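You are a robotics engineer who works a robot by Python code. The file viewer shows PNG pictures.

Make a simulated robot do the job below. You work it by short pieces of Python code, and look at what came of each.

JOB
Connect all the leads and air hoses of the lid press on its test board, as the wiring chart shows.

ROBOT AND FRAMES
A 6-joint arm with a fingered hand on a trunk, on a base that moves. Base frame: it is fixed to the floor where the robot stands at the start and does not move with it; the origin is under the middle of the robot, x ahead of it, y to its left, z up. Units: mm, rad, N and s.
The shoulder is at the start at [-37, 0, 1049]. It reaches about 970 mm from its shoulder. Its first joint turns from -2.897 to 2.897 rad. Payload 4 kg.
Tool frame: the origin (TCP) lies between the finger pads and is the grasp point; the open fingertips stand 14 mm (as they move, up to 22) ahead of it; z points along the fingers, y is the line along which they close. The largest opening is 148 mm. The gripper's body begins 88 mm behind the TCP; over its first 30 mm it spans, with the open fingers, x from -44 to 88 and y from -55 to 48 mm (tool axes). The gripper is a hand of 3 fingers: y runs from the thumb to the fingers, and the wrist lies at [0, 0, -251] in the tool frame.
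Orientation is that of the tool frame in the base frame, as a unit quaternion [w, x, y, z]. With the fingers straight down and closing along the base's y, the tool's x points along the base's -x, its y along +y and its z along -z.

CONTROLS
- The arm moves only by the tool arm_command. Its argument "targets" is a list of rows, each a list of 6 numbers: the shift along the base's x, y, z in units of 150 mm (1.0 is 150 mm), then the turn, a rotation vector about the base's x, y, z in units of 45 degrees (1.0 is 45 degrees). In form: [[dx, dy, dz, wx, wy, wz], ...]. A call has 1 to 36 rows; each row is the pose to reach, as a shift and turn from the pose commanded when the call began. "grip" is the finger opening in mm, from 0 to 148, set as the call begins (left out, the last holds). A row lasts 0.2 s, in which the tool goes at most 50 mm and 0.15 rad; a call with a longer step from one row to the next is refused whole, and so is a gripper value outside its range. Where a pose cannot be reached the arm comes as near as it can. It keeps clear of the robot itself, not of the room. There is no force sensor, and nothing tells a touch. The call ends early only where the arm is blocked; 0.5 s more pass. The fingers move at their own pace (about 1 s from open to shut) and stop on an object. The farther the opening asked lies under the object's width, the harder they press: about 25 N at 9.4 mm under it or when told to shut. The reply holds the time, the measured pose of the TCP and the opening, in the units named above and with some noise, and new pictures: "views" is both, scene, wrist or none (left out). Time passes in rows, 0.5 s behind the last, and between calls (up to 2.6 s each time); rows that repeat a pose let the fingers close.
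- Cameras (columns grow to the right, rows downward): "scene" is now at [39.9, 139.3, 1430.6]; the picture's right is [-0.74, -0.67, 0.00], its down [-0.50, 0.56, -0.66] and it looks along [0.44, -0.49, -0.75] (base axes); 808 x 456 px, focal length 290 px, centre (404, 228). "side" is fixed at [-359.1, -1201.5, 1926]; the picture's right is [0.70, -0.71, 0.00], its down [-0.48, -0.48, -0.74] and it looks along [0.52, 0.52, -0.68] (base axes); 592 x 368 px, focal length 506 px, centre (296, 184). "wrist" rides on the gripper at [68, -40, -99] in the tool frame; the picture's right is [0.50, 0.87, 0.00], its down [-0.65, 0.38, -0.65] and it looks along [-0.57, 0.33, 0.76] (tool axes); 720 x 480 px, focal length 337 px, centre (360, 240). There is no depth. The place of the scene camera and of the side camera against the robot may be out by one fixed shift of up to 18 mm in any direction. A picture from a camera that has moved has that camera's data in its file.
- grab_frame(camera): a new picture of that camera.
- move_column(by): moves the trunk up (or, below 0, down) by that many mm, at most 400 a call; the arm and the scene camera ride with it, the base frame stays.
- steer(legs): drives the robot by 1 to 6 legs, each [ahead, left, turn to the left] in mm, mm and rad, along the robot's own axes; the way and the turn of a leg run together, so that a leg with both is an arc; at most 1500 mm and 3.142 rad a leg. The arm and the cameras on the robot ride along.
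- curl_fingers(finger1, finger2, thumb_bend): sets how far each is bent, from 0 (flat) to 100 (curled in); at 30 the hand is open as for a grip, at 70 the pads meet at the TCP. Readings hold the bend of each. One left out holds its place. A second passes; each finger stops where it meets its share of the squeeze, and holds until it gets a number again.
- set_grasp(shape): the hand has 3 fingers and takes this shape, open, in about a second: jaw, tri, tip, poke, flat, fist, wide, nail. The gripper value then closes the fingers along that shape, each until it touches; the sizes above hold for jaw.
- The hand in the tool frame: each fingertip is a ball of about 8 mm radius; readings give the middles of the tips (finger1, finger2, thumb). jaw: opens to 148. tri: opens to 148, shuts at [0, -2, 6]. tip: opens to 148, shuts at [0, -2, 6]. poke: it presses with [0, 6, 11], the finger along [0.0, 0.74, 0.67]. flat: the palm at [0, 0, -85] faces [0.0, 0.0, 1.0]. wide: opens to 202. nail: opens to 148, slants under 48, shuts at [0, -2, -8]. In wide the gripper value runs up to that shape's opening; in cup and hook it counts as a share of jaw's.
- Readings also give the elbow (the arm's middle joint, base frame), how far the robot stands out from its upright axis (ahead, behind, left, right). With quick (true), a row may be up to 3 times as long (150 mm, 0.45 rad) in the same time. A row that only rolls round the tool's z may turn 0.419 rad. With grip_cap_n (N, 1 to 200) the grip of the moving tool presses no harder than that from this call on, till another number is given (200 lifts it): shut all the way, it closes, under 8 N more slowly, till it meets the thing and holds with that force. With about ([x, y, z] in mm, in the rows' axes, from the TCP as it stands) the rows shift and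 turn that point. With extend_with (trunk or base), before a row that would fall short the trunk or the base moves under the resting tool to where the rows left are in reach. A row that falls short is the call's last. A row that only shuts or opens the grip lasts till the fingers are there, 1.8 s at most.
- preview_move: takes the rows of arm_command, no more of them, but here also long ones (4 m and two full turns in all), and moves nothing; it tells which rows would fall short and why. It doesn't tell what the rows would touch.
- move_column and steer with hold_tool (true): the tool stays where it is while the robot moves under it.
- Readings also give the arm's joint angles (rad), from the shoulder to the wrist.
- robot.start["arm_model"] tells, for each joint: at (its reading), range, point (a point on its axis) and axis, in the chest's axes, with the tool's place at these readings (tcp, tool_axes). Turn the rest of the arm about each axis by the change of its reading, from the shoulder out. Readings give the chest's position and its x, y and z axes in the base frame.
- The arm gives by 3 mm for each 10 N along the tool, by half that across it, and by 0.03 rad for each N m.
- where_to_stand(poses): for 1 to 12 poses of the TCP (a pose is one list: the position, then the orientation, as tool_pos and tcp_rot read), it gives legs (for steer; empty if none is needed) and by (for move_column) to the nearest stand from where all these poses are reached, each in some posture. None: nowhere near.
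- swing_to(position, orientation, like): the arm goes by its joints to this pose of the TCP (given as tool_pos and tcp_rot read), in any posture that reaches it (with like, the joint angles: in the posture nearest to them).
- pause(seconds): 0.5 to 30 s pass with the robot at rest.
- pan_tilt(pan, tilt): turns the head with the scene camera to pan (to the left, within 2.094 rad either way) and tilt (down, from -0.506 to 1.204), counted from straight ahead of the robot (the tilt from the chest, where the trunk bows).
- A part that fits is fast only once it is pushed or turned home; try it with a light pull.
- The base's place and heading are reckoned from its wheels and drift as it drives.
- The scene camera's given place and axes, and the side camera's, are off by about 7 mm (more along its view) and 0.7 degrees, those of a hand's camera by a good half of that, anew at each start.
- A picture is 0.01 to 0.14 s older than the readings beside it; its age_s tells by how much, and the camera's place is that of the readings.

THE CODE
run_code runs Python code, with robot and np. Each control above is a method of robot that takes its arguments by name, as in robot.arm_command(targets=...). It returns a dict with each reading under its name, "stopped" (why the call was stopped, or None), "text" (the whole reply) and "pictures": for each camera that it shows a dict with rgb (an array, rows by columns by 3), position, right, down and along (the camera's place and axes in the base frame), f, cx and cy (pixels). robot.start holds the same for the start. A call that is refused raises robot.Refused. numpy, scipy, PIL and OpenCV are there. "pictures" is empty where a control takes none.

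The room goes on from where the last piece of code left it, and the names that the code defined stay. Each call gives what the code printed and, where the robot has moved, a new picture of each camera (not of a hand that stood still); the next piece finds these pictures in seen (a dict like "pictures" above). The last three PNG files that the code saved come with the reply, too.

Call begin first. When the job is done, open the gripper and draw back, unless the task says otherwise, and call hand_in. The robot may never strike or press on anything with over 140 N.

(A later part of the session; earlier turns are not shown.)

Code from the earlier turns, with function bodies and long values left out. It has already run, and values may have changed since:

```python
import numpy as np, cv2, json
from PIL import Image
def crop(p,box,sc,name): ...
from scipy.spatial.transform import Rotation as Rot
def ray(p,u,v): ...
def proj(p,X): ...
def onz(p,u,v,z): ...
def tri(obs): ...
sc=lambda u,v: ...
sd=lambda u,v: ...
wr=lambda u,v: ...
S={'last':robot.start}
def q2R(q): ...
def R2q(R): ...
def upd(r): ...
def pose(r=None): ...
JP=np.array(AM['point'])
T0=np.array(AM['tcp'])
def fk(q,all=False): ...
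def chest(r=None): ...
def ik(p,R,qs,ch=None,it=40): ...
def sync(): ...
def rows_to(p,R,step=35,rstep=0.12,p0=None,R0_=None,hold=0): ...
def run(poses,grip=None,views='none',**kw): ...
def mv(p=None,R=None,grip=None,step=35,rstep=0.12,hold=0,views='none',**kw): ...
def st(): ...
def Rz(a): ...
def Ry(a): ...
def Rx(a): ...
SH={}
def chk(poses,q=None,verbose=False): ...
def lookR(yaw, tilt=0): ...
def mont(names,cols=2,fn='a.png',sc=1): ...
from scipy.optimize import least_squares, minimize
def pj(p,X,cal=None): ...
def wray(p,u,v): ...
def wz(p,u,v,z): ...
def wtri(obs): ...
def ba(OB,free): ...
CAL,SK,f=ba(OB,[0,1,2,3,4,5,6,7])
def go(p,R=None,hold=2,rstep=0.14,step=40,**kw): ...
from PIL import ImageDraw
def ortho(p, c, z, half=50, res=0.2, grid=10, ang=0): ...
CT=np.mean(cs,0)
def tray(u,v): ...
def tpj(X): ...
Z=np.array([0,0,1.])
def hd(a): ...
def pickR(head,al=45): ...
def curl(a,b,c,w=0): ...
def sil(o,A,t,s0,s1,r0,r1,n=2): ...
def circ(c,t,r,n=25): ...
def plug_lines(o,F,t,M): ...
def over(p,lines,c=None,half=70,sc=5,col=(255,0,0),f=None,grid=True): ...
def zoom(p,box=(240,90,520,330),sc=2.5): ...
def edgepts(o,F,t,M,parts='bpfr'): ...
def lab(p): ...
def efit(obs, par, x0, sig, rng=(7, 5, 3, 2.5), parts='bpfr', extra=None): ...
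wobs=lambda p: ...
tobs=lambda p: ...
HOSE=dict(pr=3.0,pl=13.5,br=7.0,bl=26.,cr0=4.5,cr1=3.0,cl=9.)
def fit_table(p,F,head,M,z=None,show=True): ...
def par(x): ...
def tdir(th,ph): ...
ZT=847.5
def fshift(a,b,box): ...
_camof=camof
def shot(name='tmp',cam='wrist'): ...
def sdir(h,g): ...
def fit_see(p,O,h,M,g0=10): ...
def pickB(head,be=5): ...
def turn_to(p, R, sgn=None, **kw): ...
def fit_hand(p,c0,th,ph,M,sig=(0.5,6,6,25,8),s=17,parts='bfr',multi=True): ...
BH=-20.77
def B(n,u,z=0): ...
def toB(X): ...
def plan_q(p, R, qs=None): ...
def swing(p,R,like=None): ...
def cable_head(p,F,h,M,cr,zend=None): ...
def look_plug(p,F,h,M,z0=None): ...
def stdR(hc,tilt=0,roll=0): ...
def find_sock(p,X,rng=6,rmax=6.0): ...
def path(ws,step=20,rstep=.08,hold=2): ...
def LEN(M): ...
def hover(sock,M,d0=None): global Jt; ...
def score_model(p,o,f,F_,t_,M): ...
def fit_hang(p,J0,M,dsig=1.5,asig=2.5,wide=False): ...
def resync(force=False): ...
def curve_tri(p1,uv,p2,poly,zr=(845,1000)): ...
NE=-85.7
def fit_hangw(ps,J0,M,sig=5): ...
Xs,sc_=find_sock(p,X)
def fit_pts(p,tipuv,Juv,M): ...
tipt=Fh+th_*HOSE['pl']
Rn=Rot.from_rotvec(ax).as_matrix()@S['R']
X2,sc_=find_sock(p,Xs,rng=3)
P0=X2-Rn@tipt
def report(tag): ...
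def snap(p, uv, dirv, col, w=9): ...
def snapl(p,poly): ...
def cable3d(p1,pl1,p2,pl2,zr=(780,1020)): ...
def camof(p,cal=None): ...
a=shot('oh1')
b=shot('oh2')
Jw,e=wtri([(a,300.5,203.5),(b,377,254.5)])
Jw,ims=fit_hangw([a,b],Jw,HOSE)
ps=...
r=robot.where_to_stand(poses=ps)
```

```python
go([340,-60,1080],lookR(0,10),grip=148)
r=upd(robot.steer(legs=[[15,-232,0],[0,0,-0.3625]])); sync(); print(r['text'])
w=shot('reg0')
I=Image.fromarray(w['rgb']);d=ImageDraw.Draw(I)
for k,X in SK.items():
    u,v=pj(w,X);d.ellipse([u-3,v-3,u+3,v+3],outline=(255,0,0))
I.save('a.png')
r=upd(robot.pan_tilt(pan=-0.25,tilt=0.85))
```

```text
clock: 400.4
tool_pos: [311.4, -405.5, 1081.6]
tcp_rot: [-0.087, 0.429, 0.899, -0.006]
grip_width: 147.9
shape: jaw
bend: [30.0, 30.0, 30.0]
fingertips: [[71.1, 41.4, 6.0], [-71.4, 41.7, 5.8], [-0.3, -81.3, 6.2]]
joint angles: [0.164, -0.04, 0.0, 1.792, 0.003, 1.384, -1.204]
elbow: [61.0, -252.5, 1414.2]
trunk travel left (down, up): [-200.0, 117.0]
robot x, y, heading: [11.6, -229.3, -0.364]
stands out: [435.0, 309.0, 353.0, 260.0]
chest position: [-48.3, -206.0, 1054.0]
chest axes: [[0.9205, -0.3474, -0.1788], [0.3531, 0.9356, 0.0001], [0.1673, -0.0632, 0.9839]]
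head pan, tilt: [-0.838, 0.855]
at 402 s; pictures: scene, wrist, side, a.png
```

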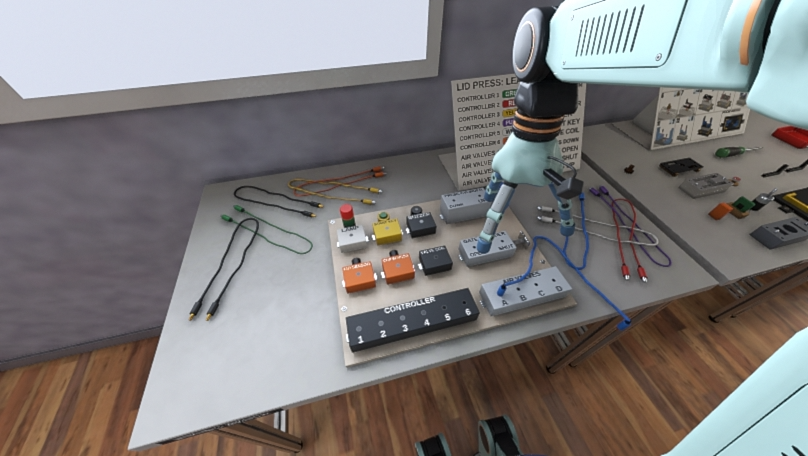

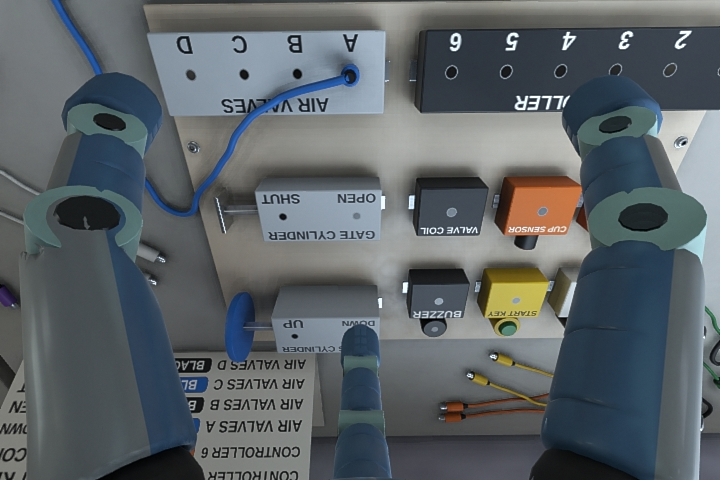

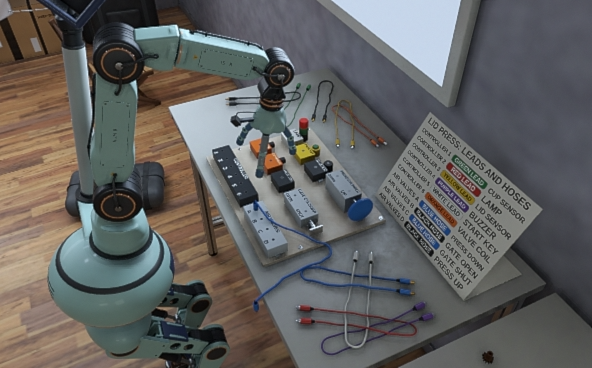

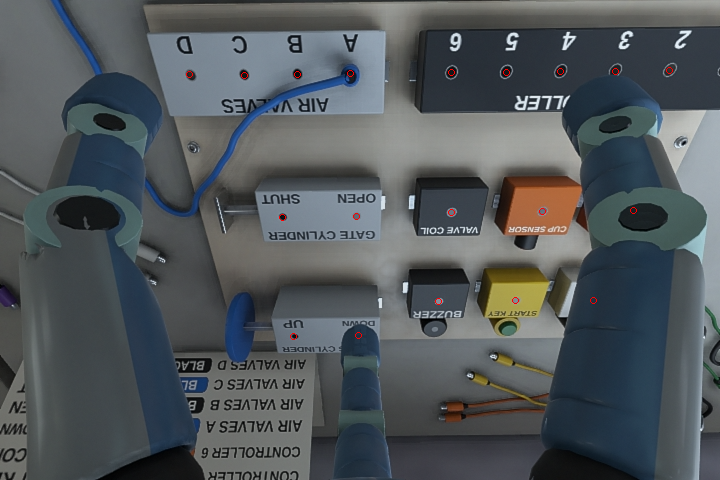

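```python
def samp(p,uv):
    sh=uv.shape[:-1];uv=uv.reshape(-1,2).astype(np.float32);n=len(uv);m=int(np.ceil(n/1000))*1000
    uv=np.vstack([uv,np.zeros((m-n,2),np.float32)]).reshape(-1,1000,2)
    return cv2.remap(lab(p),uv[...,0],uv[...,1],cv2.INTER_LINEAR).reshape(-1,3)[:n].reshape(*sh,3)
def search_hang(ps,J0,M,rng=24,stp=1.5):
    g_=np.arange(-rng,rng+.1,stp);D=np.stack(np.meshgrid(g_,g_,g_,indexing='ij'),-1).reshape(-1,3);tot=np.zeros(len(D))
    for p in ps:
        F_=J0-Z*(M['bl']+M['cl']);o=camof(p)[0]
        Pin=np.vstack(sil(o,F_,-Z,-M['bl']+1,-1,M['br']-1.3,M['br']-1.3,5));Pout=np.vstack(sil(o,F_,-Z,-M['bl']+1,-1,M['br']+1.3,M['br']+1.3,5))
        w_=F_-o;w_[2]=0;w_/=np.linalg.norm(w_)
        Pin=np.vstack([Pin,F_-w_*M['br']+Z*2.5]);Pout=np.vstack([Pout,F_-w_*M['br']-Z*3])
        a_=samp(p,pj(p,Pin[None]+D[:,None]));b_=samp(p,pj(p,Pout[None]+D[:,None]));W=np.array([.6,1,1])
        mid=samp(p,pj(p,np.array([F_-w_*M['br']+Z*k for k in(6,12,18)])[None]+D[:,None])).mean(1)
        cone=samp(p,pj(p,J0-Z*5-w_*3+D))
        tot+=np.minimum(np.linalg.norm((a_-b_)*W,axis=2),25).mean(1)-.5*np.linalg.norm((a_-mid[:,None])*W,axis=2).mean(1)-.12*cone[:,0]-.4*np.linalg.norm(cone[:,1:]-128,axis=1)
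        if 'ab' in M: tot-=.4*np.linalg.norm(mid[:,1:]-M['ab'],axis=1)
    return J0+D[tot.argmax()]
def look_hang(J0,M,yaw,rng=24):
    go(J0-hd(BH)*20+Z*50,lookR(BH,-10),grip=80,hold=5); resync(); a=shot('oh1')
    go(J0-hd(BH)*8+Z*45,lookR(yaw,0),hold=4); resync(); b=shot('oh2')
    J1=search_hang([a,b],J0,M,rng); Jw,ims=fit_hangw([a,b],J1,M); return Jw,ims
def chuck(Jw,M,yaw,ne,op=26,cap=15,depth=17):
    n=toB(Jw)[0]; dist=ne-n; below=ZT-(Jw[2]-depth)
    need=min(37,27+max(0,below-12)*.32)+1.5+(op-26)/4; sh=float(np.clip(need-dist,0,6)); print('dist %.1f need %.1f shift %.1f'%(dist,need,sh))
    if need-dist>8: raise Exception('too near the edge')
    G=Jw-Z*(depth-7.5)-hd(BH)*sh; R=lookR(yaw,0)
    go(G+Z*35,R,grip=op,hold=3); mv(G,step=5,hold=2); a=zoom(shot(),(280,120,460,300),2)
    mv(grip=0,hold=5,grip_cap_n=cap); print(S['last']['fingertips'],S['last']['grip_width']); b=zoom(shot('ch0'),(280,120,460,300),2)
    mv(G+Z*15-hd(BH)*4,step=5); mv(G+Z*90-hd(BH)*6,step=12)
    return [a,b]
print('blue ab',samp(SH['oh1'],np.array([[305.,175]])))
HB=dict(HOSE,ab=np.array([137.,95]))
Jw,ims=look_hang(Jw,HB,BH-50,rng=12)
mont(ims)
```

```text
blue ab [[ 57.4  133.56  98.95]]
J [  83.34 -603.92  850.22] B [-104.73  553.9   850.22] lean [-0.2   1.45] score [np.float32(17.9), np.float32(15.4)]
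at 407 s; pictures: scene, wrist, side, a.png
```

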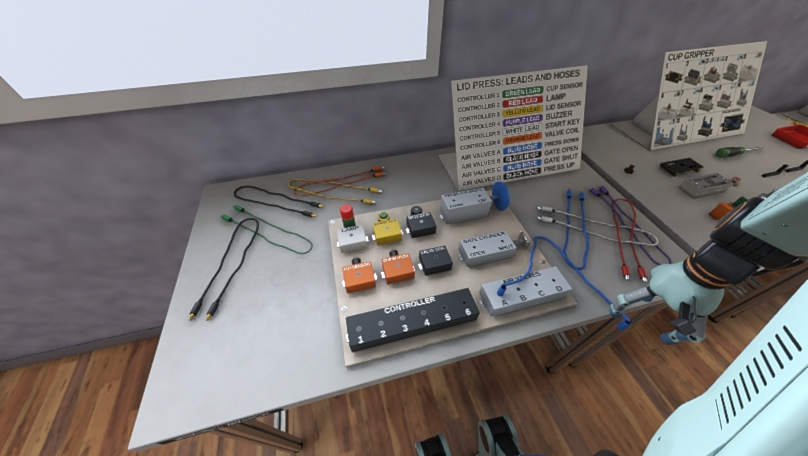

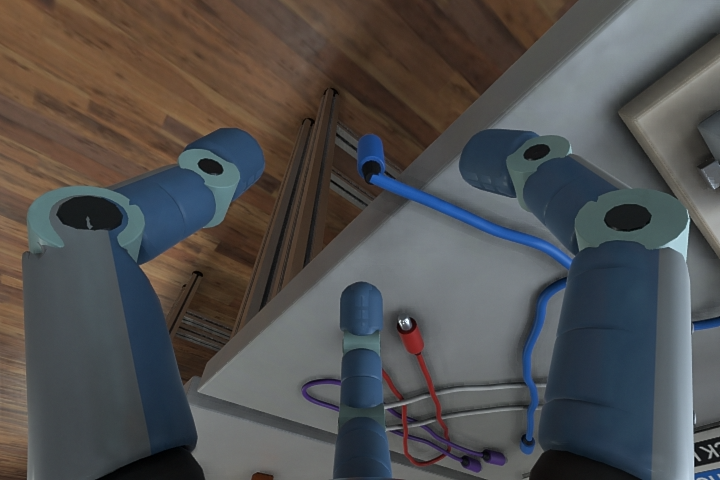

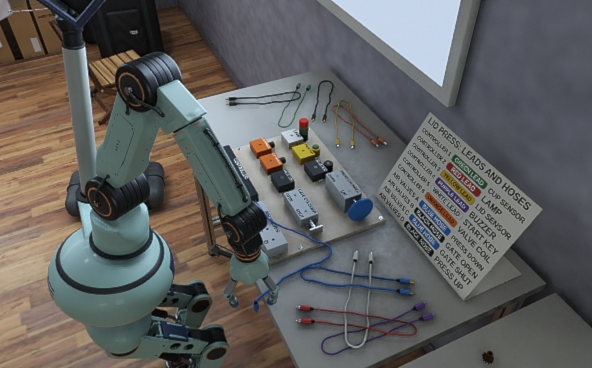

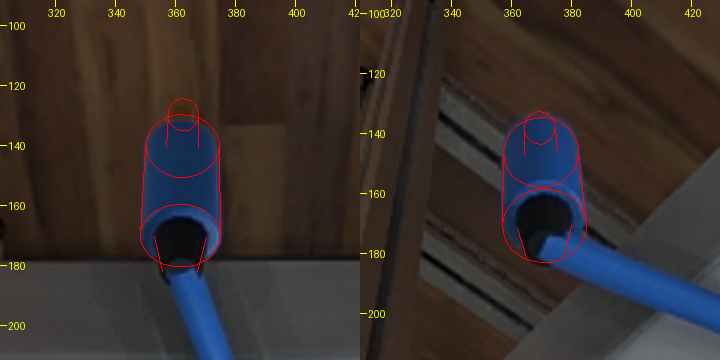

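```python
HB['ab']=np.array([134.,97])
def tipz(M): return 7.5+(M['bl']+M['cl']-17)+M['pl']
def hover2(sock,M,yaw,via=(),zc=1010,hgt=20):
    global Xs
    R=lookR(yaw,0); X=SK[sock]
    ws=[(np.r_[S['p'][:2],max(zc,S['p'][2])],S['R'])]+[(p,lookR(y,0)) for p,y in via]+[(np.r_[X[:2],max(zc,X[2]+100)],R),(X+Z*(tipz(M)+hgt),R)]
    run(path(ws,hold=4)); resync(); st(); print(S['last']['fingertips'])
    p=shot('ch1'); Xs,sc_=find_sock(p,X); print('socket vs map',Xs-X,'%.0f'%sc_)
    return over(p,[circ(Xs,Z,5.5)],c=(362,205),half=68,sc=5)
ims=chuck(Jw,HB,BH-55,-81)
im=hover2('down',HB,BH-180,via=[(B(100,520,1010),BH-100),(B(230,430,1030),BH-160)])
mont(ims,2,'b.png'); mont([im],1)
```

```text
dist 23.7 need 29.2 shift 5.5
[[12.9, 6.5, 4.6], [-10.7, 6.2, 5.4], [-0.6, -5.0, 4.3]] 8.3
t 425.3 pos [ 524.6 -490.   975.5] err [ 1.49  0.13 -0.7 ] rerr [0.26 0.01 0.2 ] g 8.7 q [0.113, 0.529, 0.0, 1.21, 0.024, 1.227, 1.972]
[[12.3, 6.7, 4.3], [-11.8, 5.0, 4.8], [-0.6, -5.0, 4.3]]
socket vs map [-0.5  2.5  0. ] 64
at 425 s; pictures: scene, wrist, side, b.png, a.png
```

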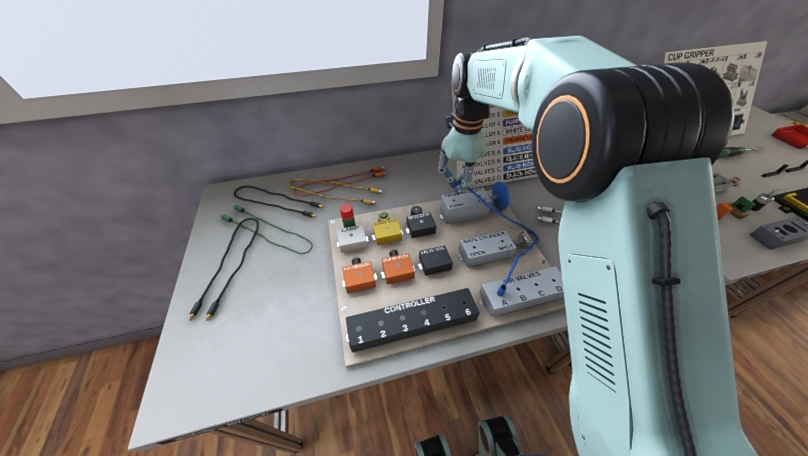

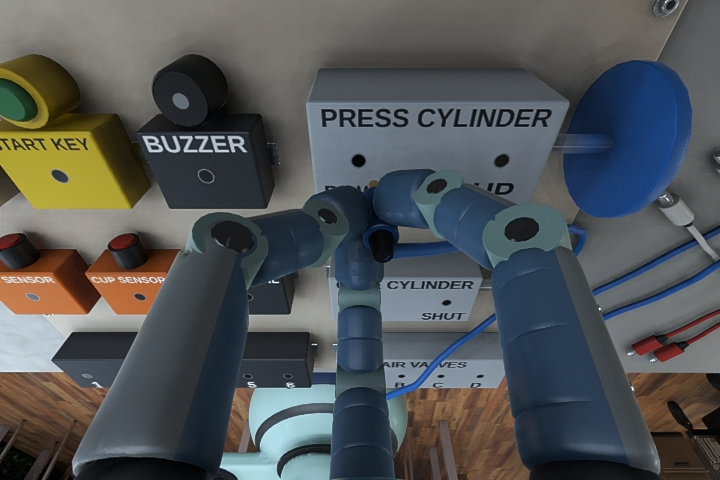

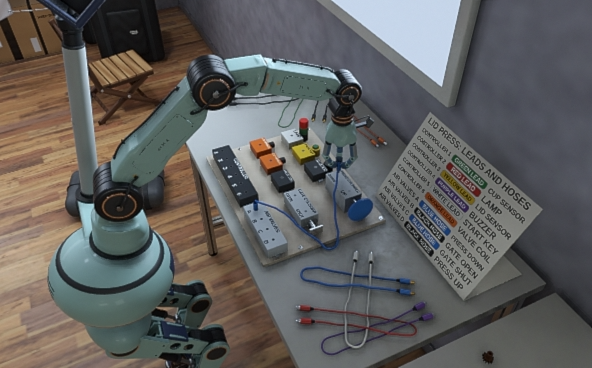

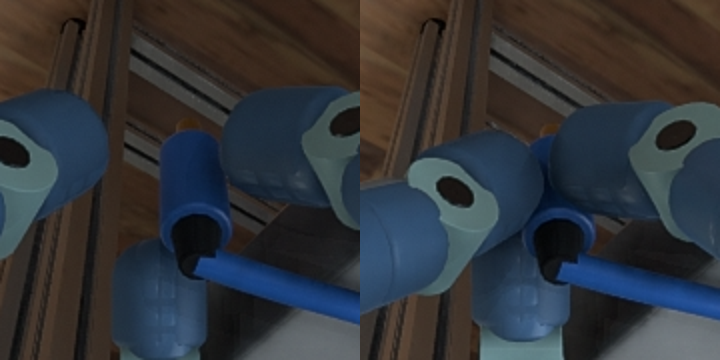

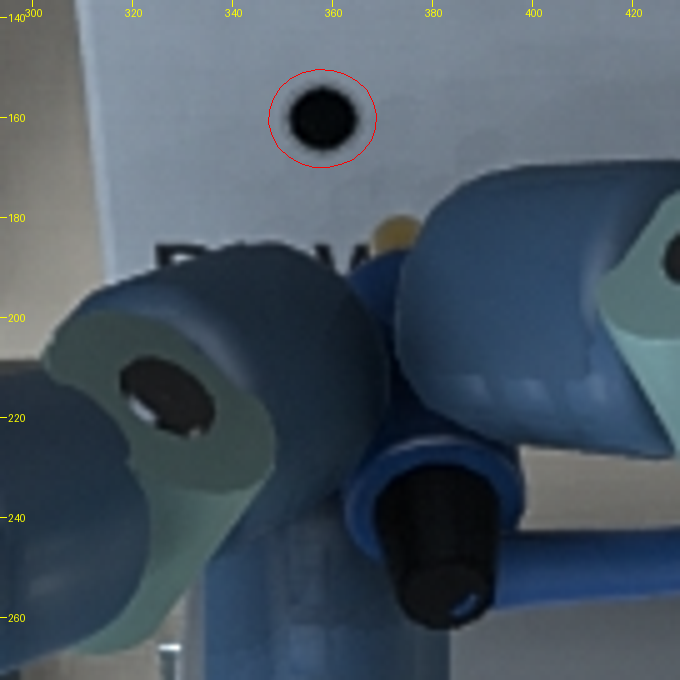

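```python
RAD=np.array([[.866,.5,0],[-.866,.5,0],[0,-1,0]])
def circum(tips):
    c=(np.array(tips)+3.3*RAD)[:,:2];A=2*(c[1:]-c[0]);b=(c[1:]**2).sum(1)-(c[0]**2).sum();return np.linalg.solve(A,b)
def fit_pts(p,tipuv,Juv,M):
    c0=circum(p['tips'])
    def par(x):
        t_=tdir(x[3],x[4]);c=np.array([x[0],x[1],7.5]);return c+t_*x[2],t_
    def res(x):
        F_,t_=par(x)
        return np.r_[(tpj(F_+t_*(M['pl']-M['pr']))-tipuv)/.6,(tpj(F_-t_*(M['bl']+M['cl']))-Juv)/.8,(x[:2]-c0[:2])/1.0,x[3:]/10]
    f=least_squares(res,[0,0,18,0,0]);F_,t_=par(f.x);print('chuck',f.x,'c0',c0,'tip',F_+t_*M['pl'],'cost %.1f'%f.cost)
    return F_,t_,over(p,plug_lines(CT,F_,t_,M),f=tpj,half=60,sc=3)
def give():
    p=shot(); return ((pose()[0]+_camof(p)[0]-S['R']@CT)/2-S['p']),p
def align(sock,M,tipuv,Juv):
    global P0,X2,Rn,tipt
    Fh,th_,im=fit_pts(SH['ch1'],tipuv,Juv,M); tipt=Fh+th_*M['pl']
    Rn=Rot.from_rotvec(np.cross(S['R']@th_,-Z)).as_matrix()@S['R']
    mv(Xs+Z*9-Rn@tipt,Rn,step=5,hold=3); p=shot('ch2'); X2,sc_=find_sock(p,Xs,rng=2.4); print('again',X2-Xs,'%.0f'%sc_)
    P0=X2-Rn@tipt; return im
def push(dzs,ref,box,lim=9):
    ims=[]
    for dz in dzs:
        mv(P0+Z*dz,step=1.5,hold=2); e,p=give(); ims.append(zoom(p,(310,140,430,290),2.4))
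        print(dz,'give',e,'reached %.1f'%(dz+e[2]),'cone',fshift(p,ref,box))
        if e[2]>lim: break
    return ims
im=align('down',HB,(373.5,186),(382,254.5))
box=(366,240,398,266)
ims=[im]+push([2,-2,-5,-8,-11],SH['ch2'],box,lim=5)
mont(ims[1:],5); mont([im],1,'b.png')
```

```text
chuck [ 0.33  6.66 18.73  1.97 -0.33] c0 [0.3  6.63] tip [ 0.14  5.55 39.71] cost 0.0
again [0.1 0.3 0. ] 40
2 give [-0.64 -1.57  0.22] reached 2.2 cone [-0.1  0. ]
-2 give [ 0.01 -0.82  0.22] reached -1.8 cone [0.  0.1]
-5 give [ 0.26 -1.32 -0.88] reached -5.9 cone [-5.8 -1.8]
-8 give [ 0.96 -0.12 -0.48] reached -8.5 cone [-5.3 -4. ]
-11 give [ 0.41 -1.27  0.36] reached -10.6 cone [-4.8 -4.2]
at 433 s; pictures: scene, wrist, side, a.png, b.png
```

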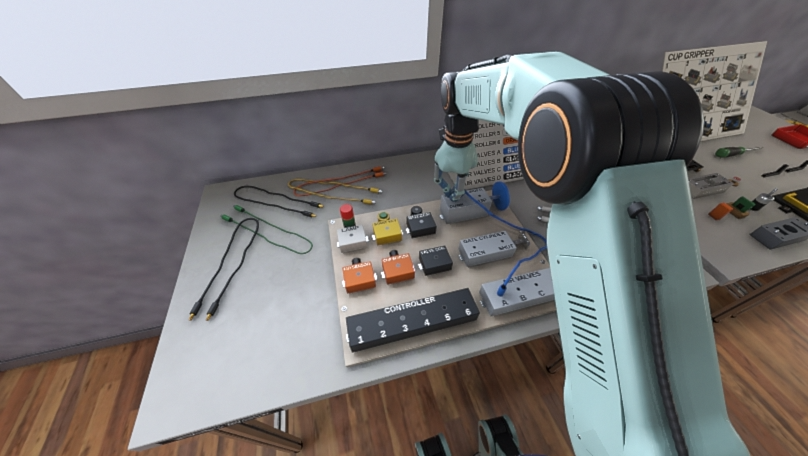

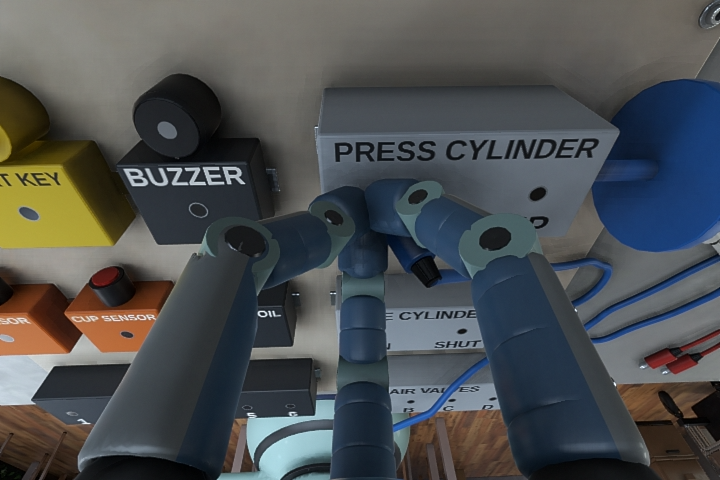

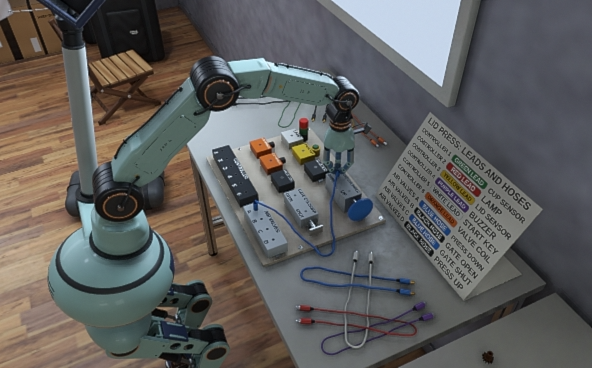

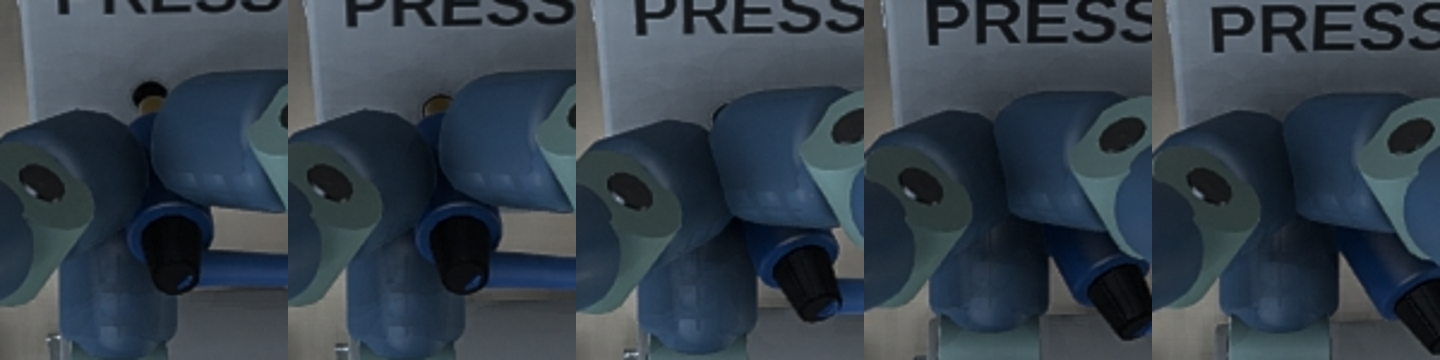

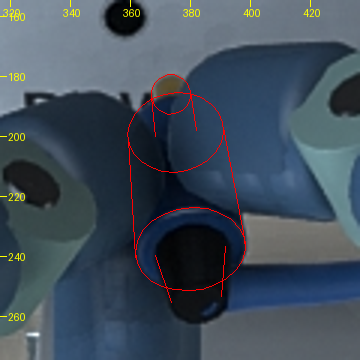

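```python
ims=[zoom(shot(),(300,130,480,310),2.4)]
mv(S['p']+S['R']@[0,-7,-9],step=2,hold=2); ims.append(zoom(shot(),(300,130,480,310),2.4))
mv(S['p']+Z*25,step=4,hold=2); mv(grip=70,hold=5); a=shot('ln0'); ims.append(zoom(a,(300,130,480,310),2.4))
mont(ims,3)
```

```text
at 439 s; pictures: scene, wrist, side, a.png
```

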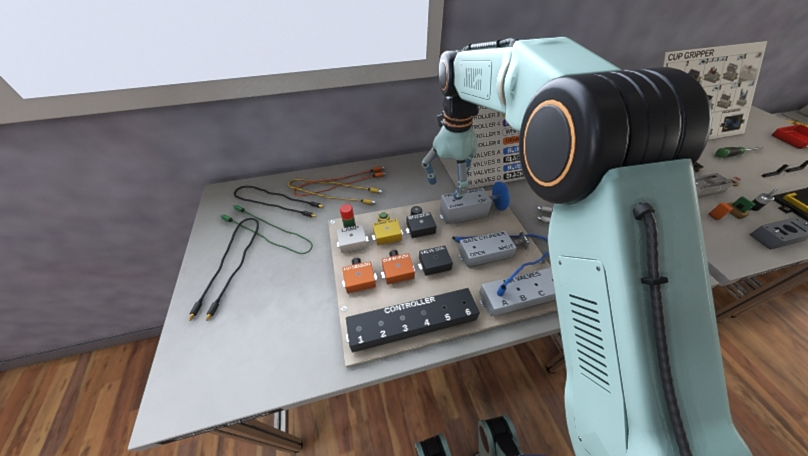

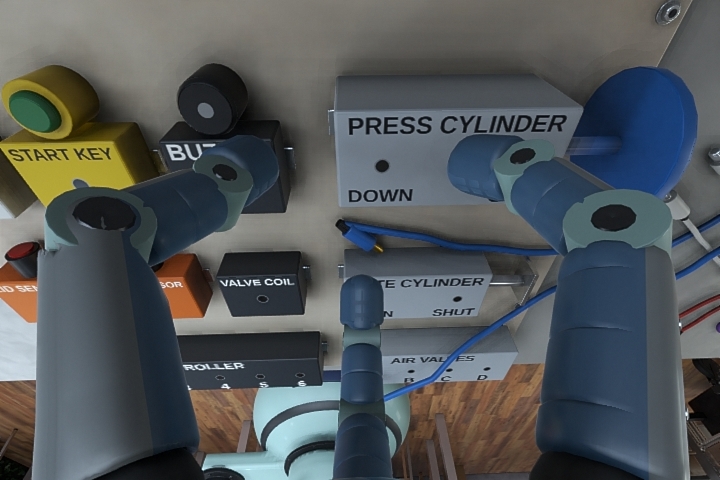

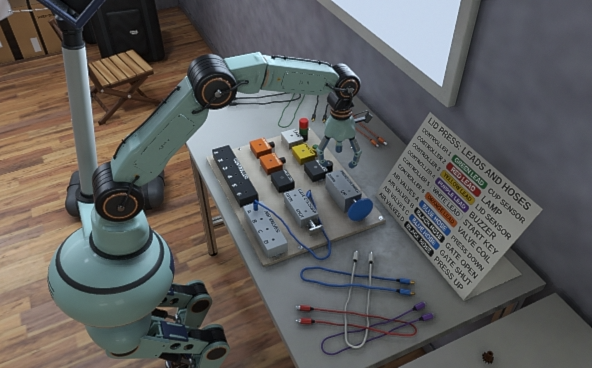

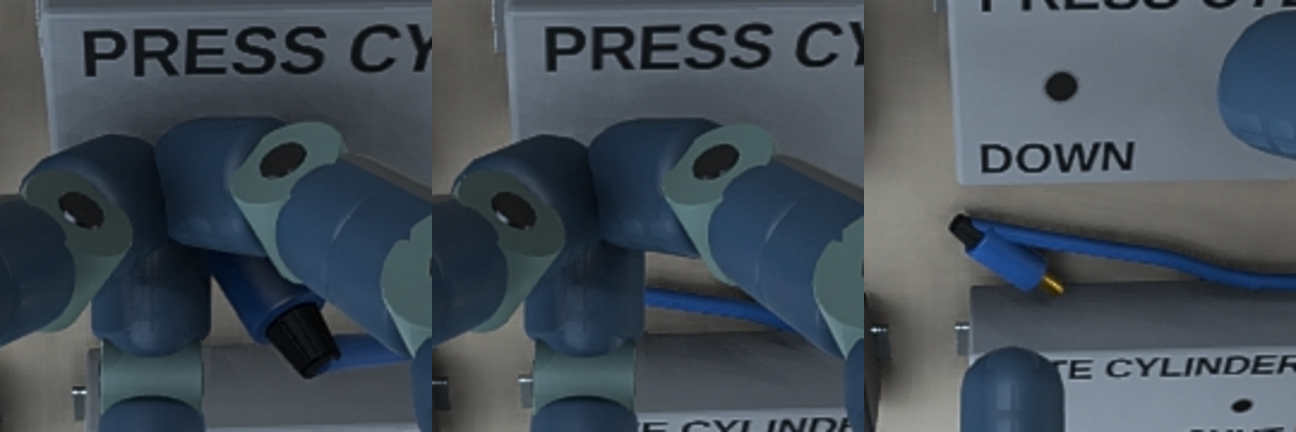

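```python
go(B(190,400,1020),lookR(BH-180,15),grip=148,hold=3); resync(); a=shot('n0')
go(B(170,420,1000),lookR(BH-90,15),hold=3); resync(); b=shot('n1')
mont([a['rgb'],b['rgb']])
mont([ortho(q,B(150,400),861,half=(110,160),res=.45,ang=BH,grid=20) for q in(a,b)],2,'b.png')
```

```text
at 443 s; pictures: scene, wrist, side, a.png, b.png
```

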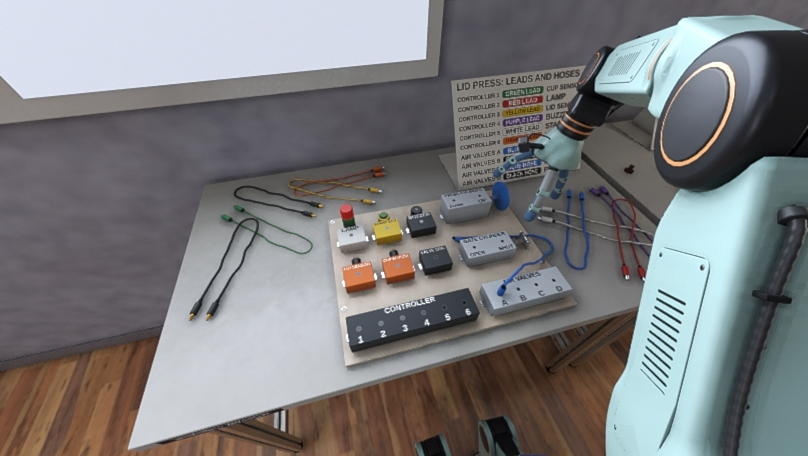

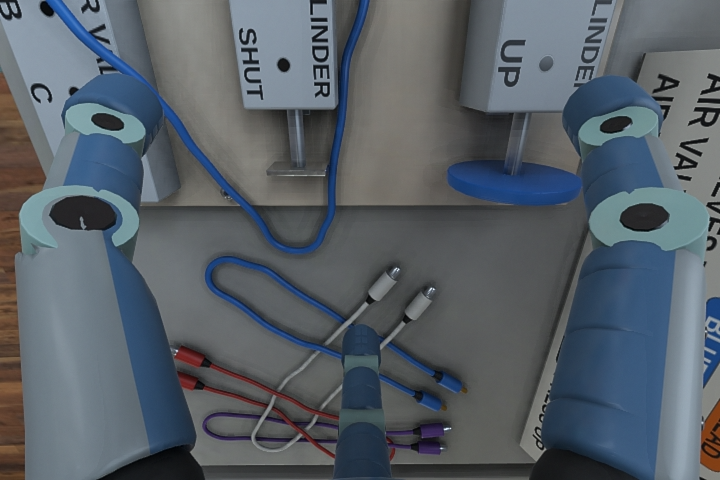

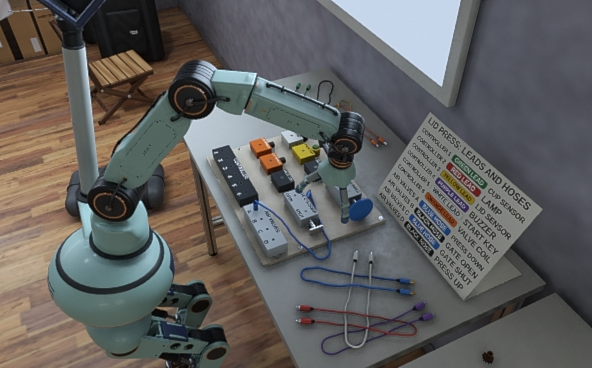

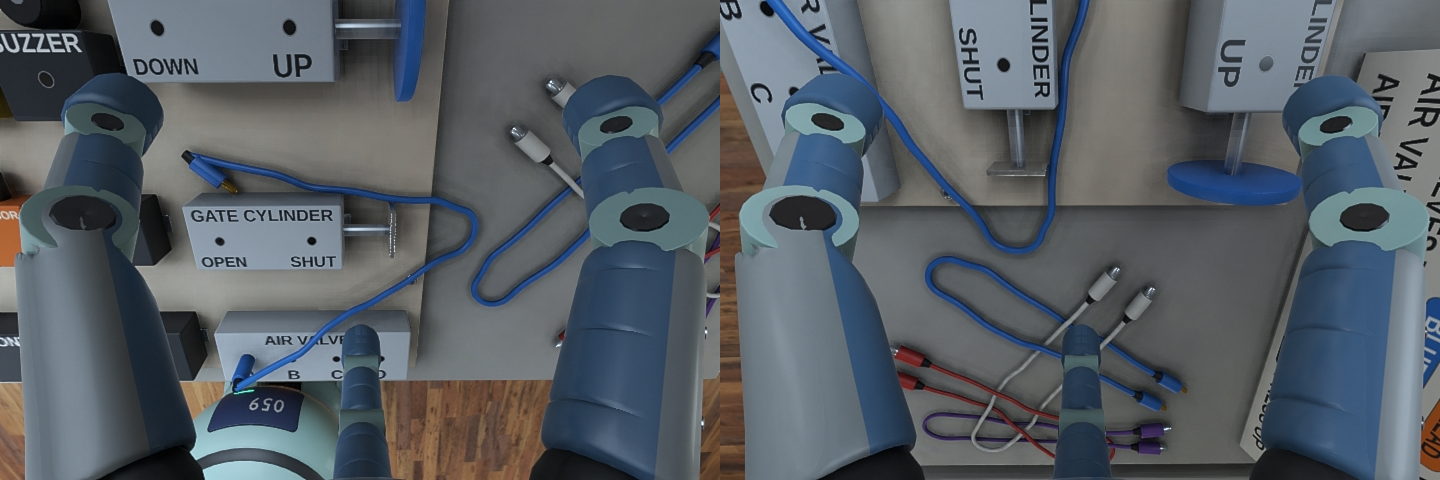

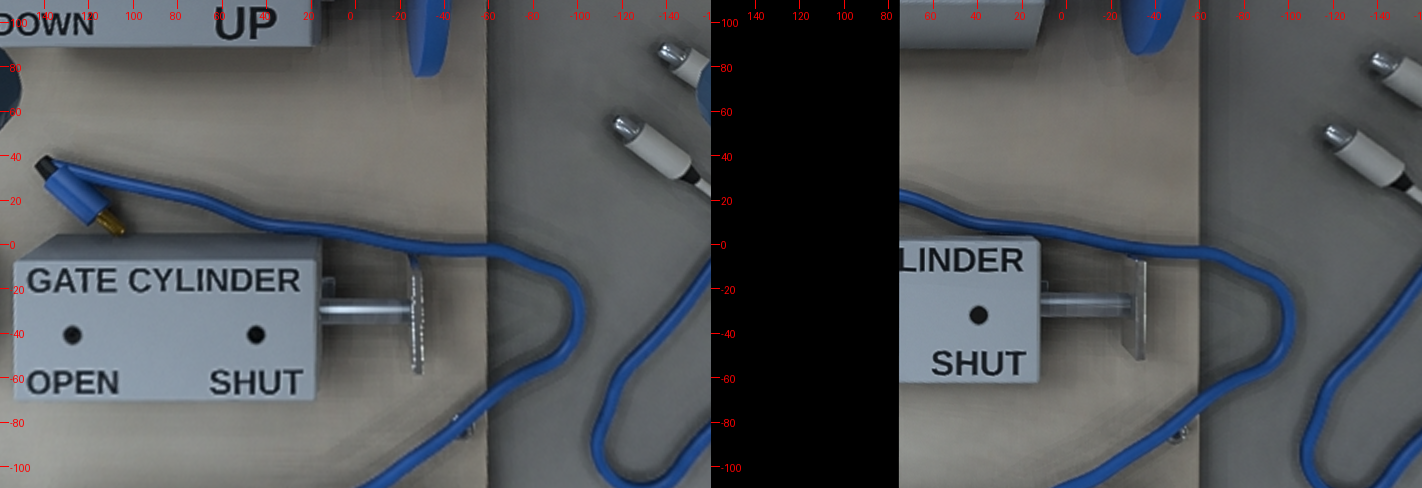

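```python
def grab_cable(C,hc,op=20,off=2.5,roll=0,tilt=0,zmin=None,up=35,cap=10,yc=-4):
    R=stdR(hc,tilt,roll); G=np.asarray(C,float)-R@[0,yc,7.5+off]
    if zmin is not None:
        low=min((R@v)[2] for v in RAD*(11.3+op/2)+[0,0,7.5]); G[2]=max(G[2],zmin+10.5-low)
    go(G+Z*up,R,grip=op,hold=3); a=zoom(shot(),(220,60,520,320),1.5)
    mv(G,step=5,hold=1); mv(grip=0,hold=4,grip_cap_n=cap); print('tips',S['last']['fingertips'])
    return [a,zoom(shot(),(220,60,520,320),1.5)]
ims=grab_cable(B(141,485,860),BH+65)
mv(S['p']+Z*14,step=4); mv(S['p']+hd(BH)*30+hd(BH-90)*12,Rz(-16)@S['R'],step=4,rstep=.04,hold=2); ims.append(zoom(shot(),(220,0,520,260),1.5))
mont(ims,3)
```

```text
tips [[5.9, 5.4, 5.9], [-7.1, 5.2, 8.3], [0.1, -11.8, 7.2]]
at 453 s; pictures: scene, wrist, side, a.png
```

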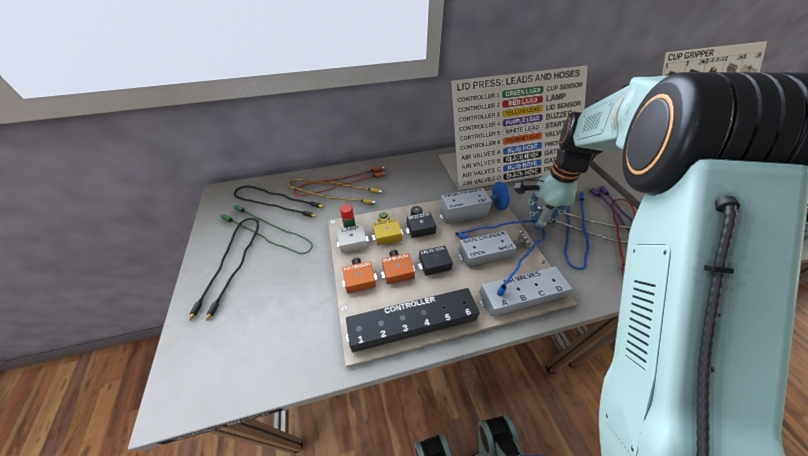

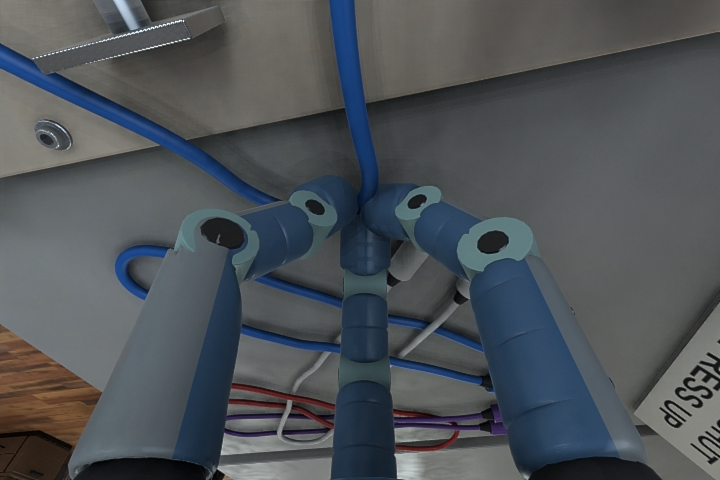

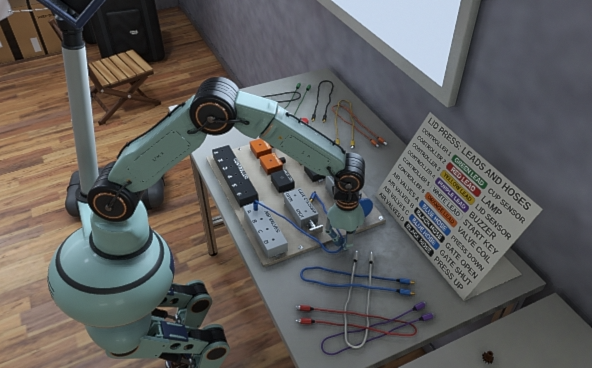

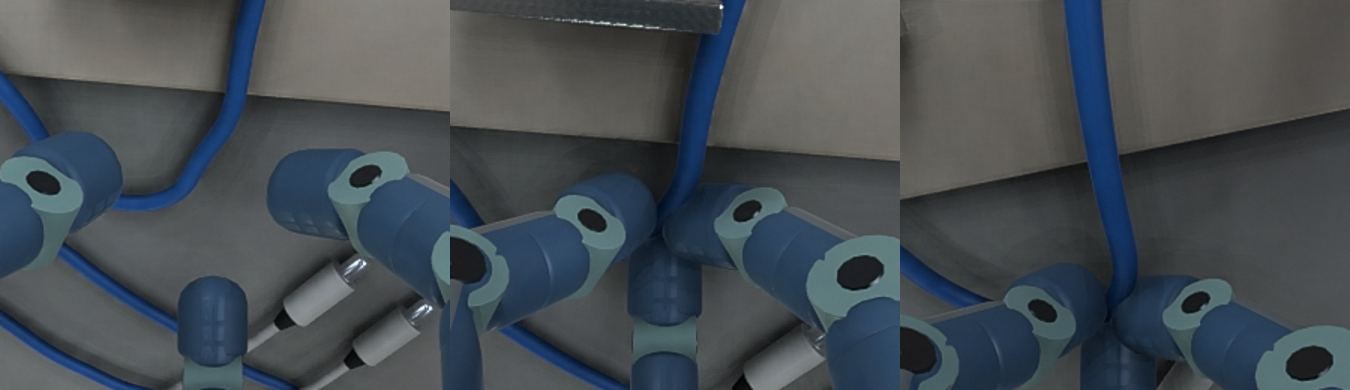

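```python
mv(B(150,495,950),step=10); mv(B(100,485,1030),S['R']@Ry(15),step=10,rstep=.05,hold=5); st()
a=shot('sc','scene');b=shot('sd','side')
mont([zoom(a,(400,130,640,310),3),zoom(b,(220,120,460,300),3)])
```

```text
t 457.8 pos [ 300.1 -613.5 1029.8] err [ 0.91 -1.4  -0.2 ] rerr [0.04 0.32 0.15] g 0.0 q [0.716, 0.236, 0.0, 1.628, 0.408, 1.175, -0.159]
at 459 s; pictures: scene, wrist, side, a.png
```

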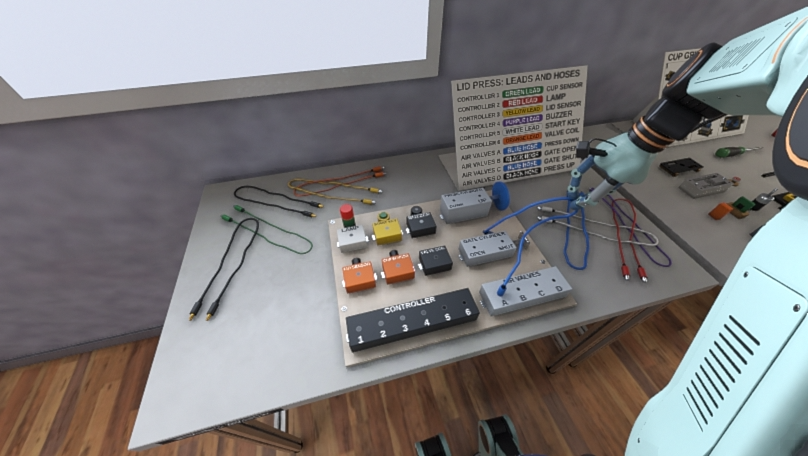

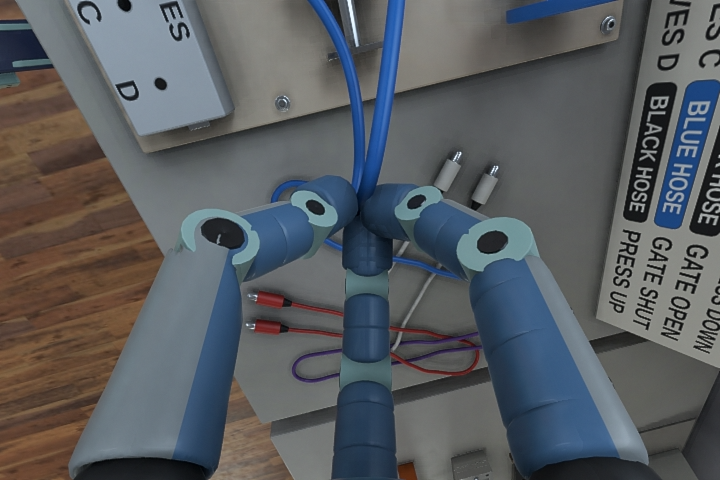

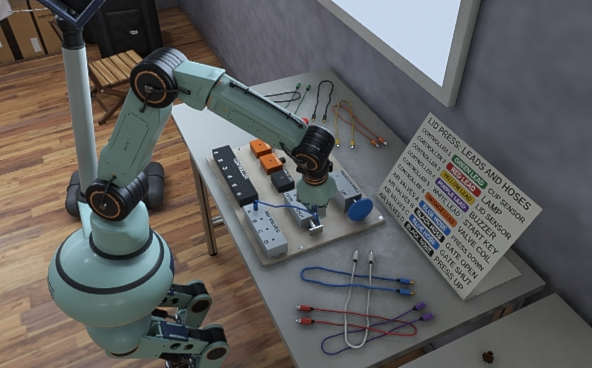

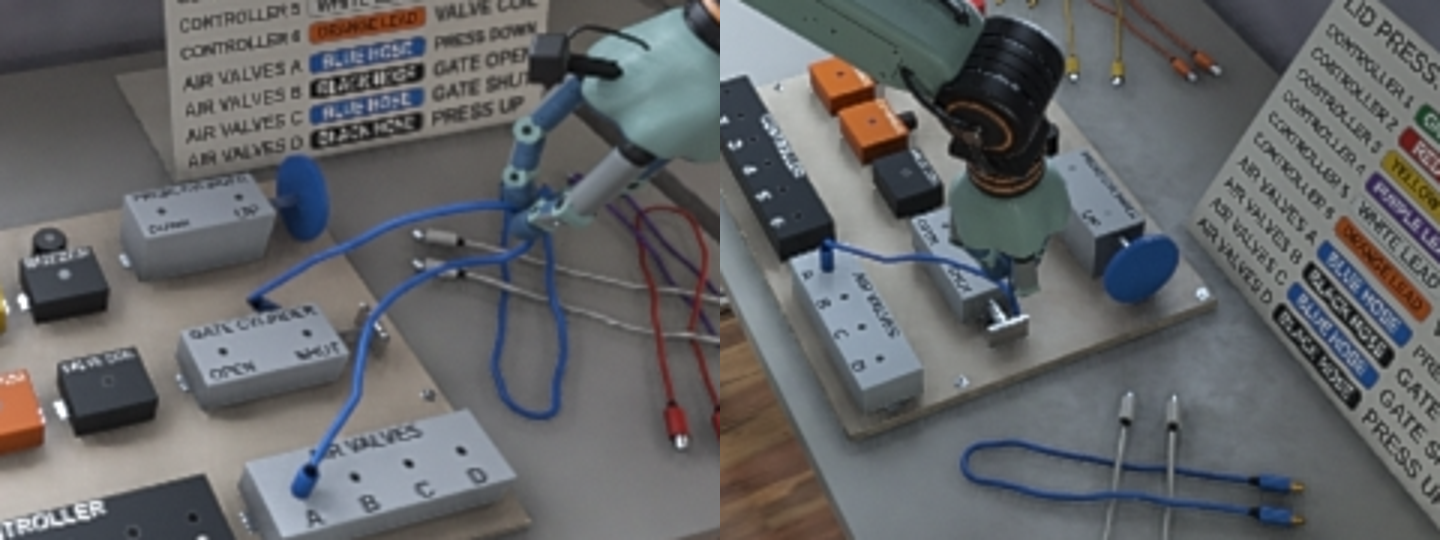

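```python
run(path([(B(110,505,1020),stdR(BH+40)),(B(10,545,990),stdR(BH+20))],step=8,rstep=.05,hold=4)); st()
a=shot('sc','scene');b=shot('sd','side')
mont([zoom(a,(420,130,660,310),3),zoom(b,(220,120,460,300),3)])
```

```text
t 464.0 pos [ 195.1 -637.2  989. ] err [ 1.33 -0.91 -1.  ] rerr [-0.11  0.12  0.08] g 0.0 q [0.796, 0.202, 0.0, 1.792, 0.147, 1.025, 0.36]
at 464 s; pictures: scene, wrist, side, a.png
```

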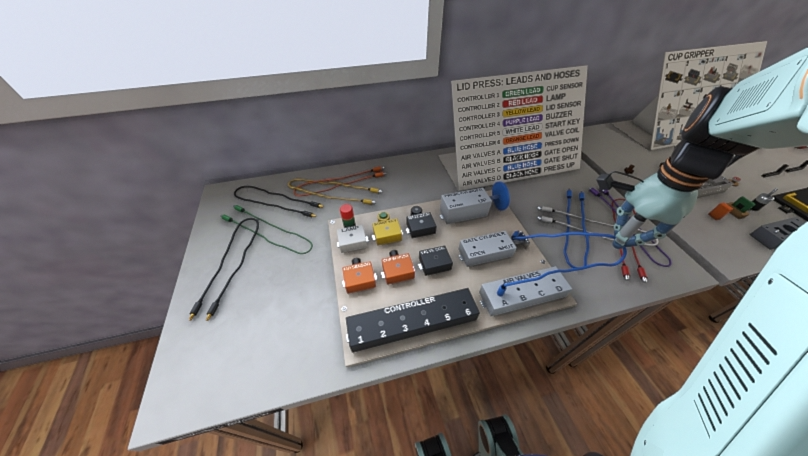

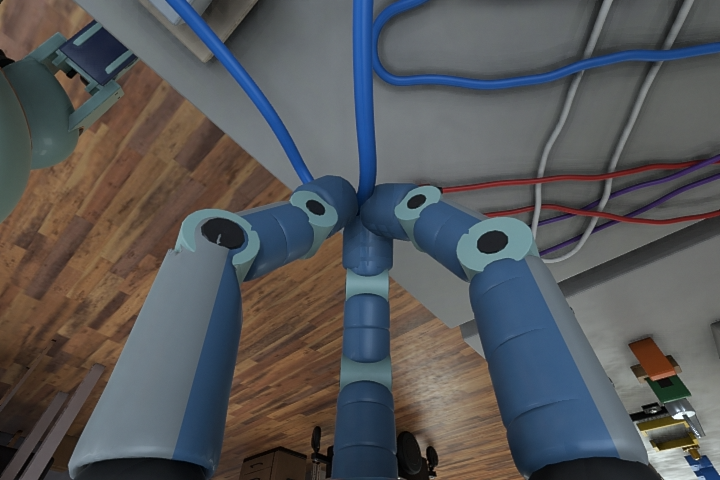

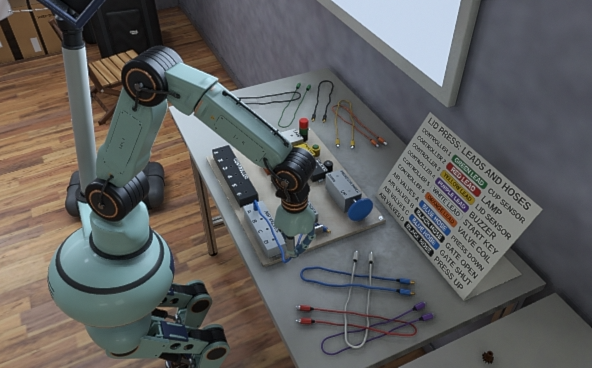

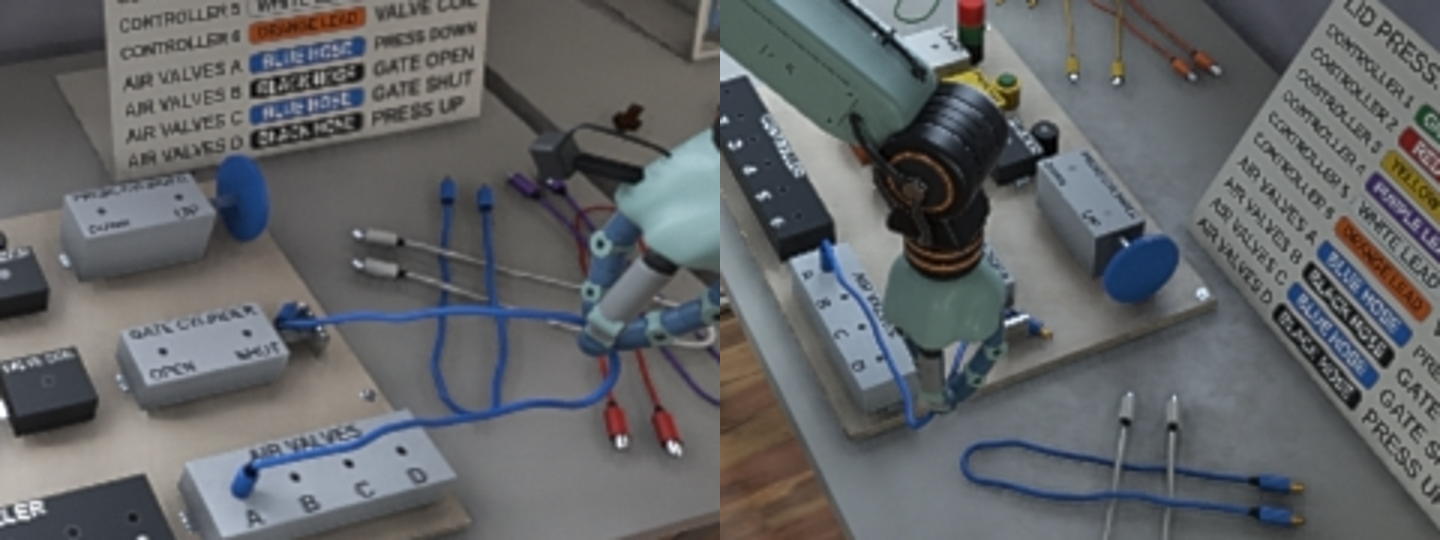

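```python
mv(B(-25,540,ZT+24),step=8,hold=2); mv(grip=20,hold=3); mv(grip=45,hold=3); mv(S['p']+Z*60,step=12)
go(B(110,470,990),lookR(BH-120,10),grip=148,hold=3); resync(); a=shot('n0')
go(B(110,460,975),lookR(BH-45,5),hold=3); resync(); b=shot('n1')
mont([a['rgb'],b['rgb']])
```

```text
at 477 s; pictures: scene, wrist, side, a.png
```

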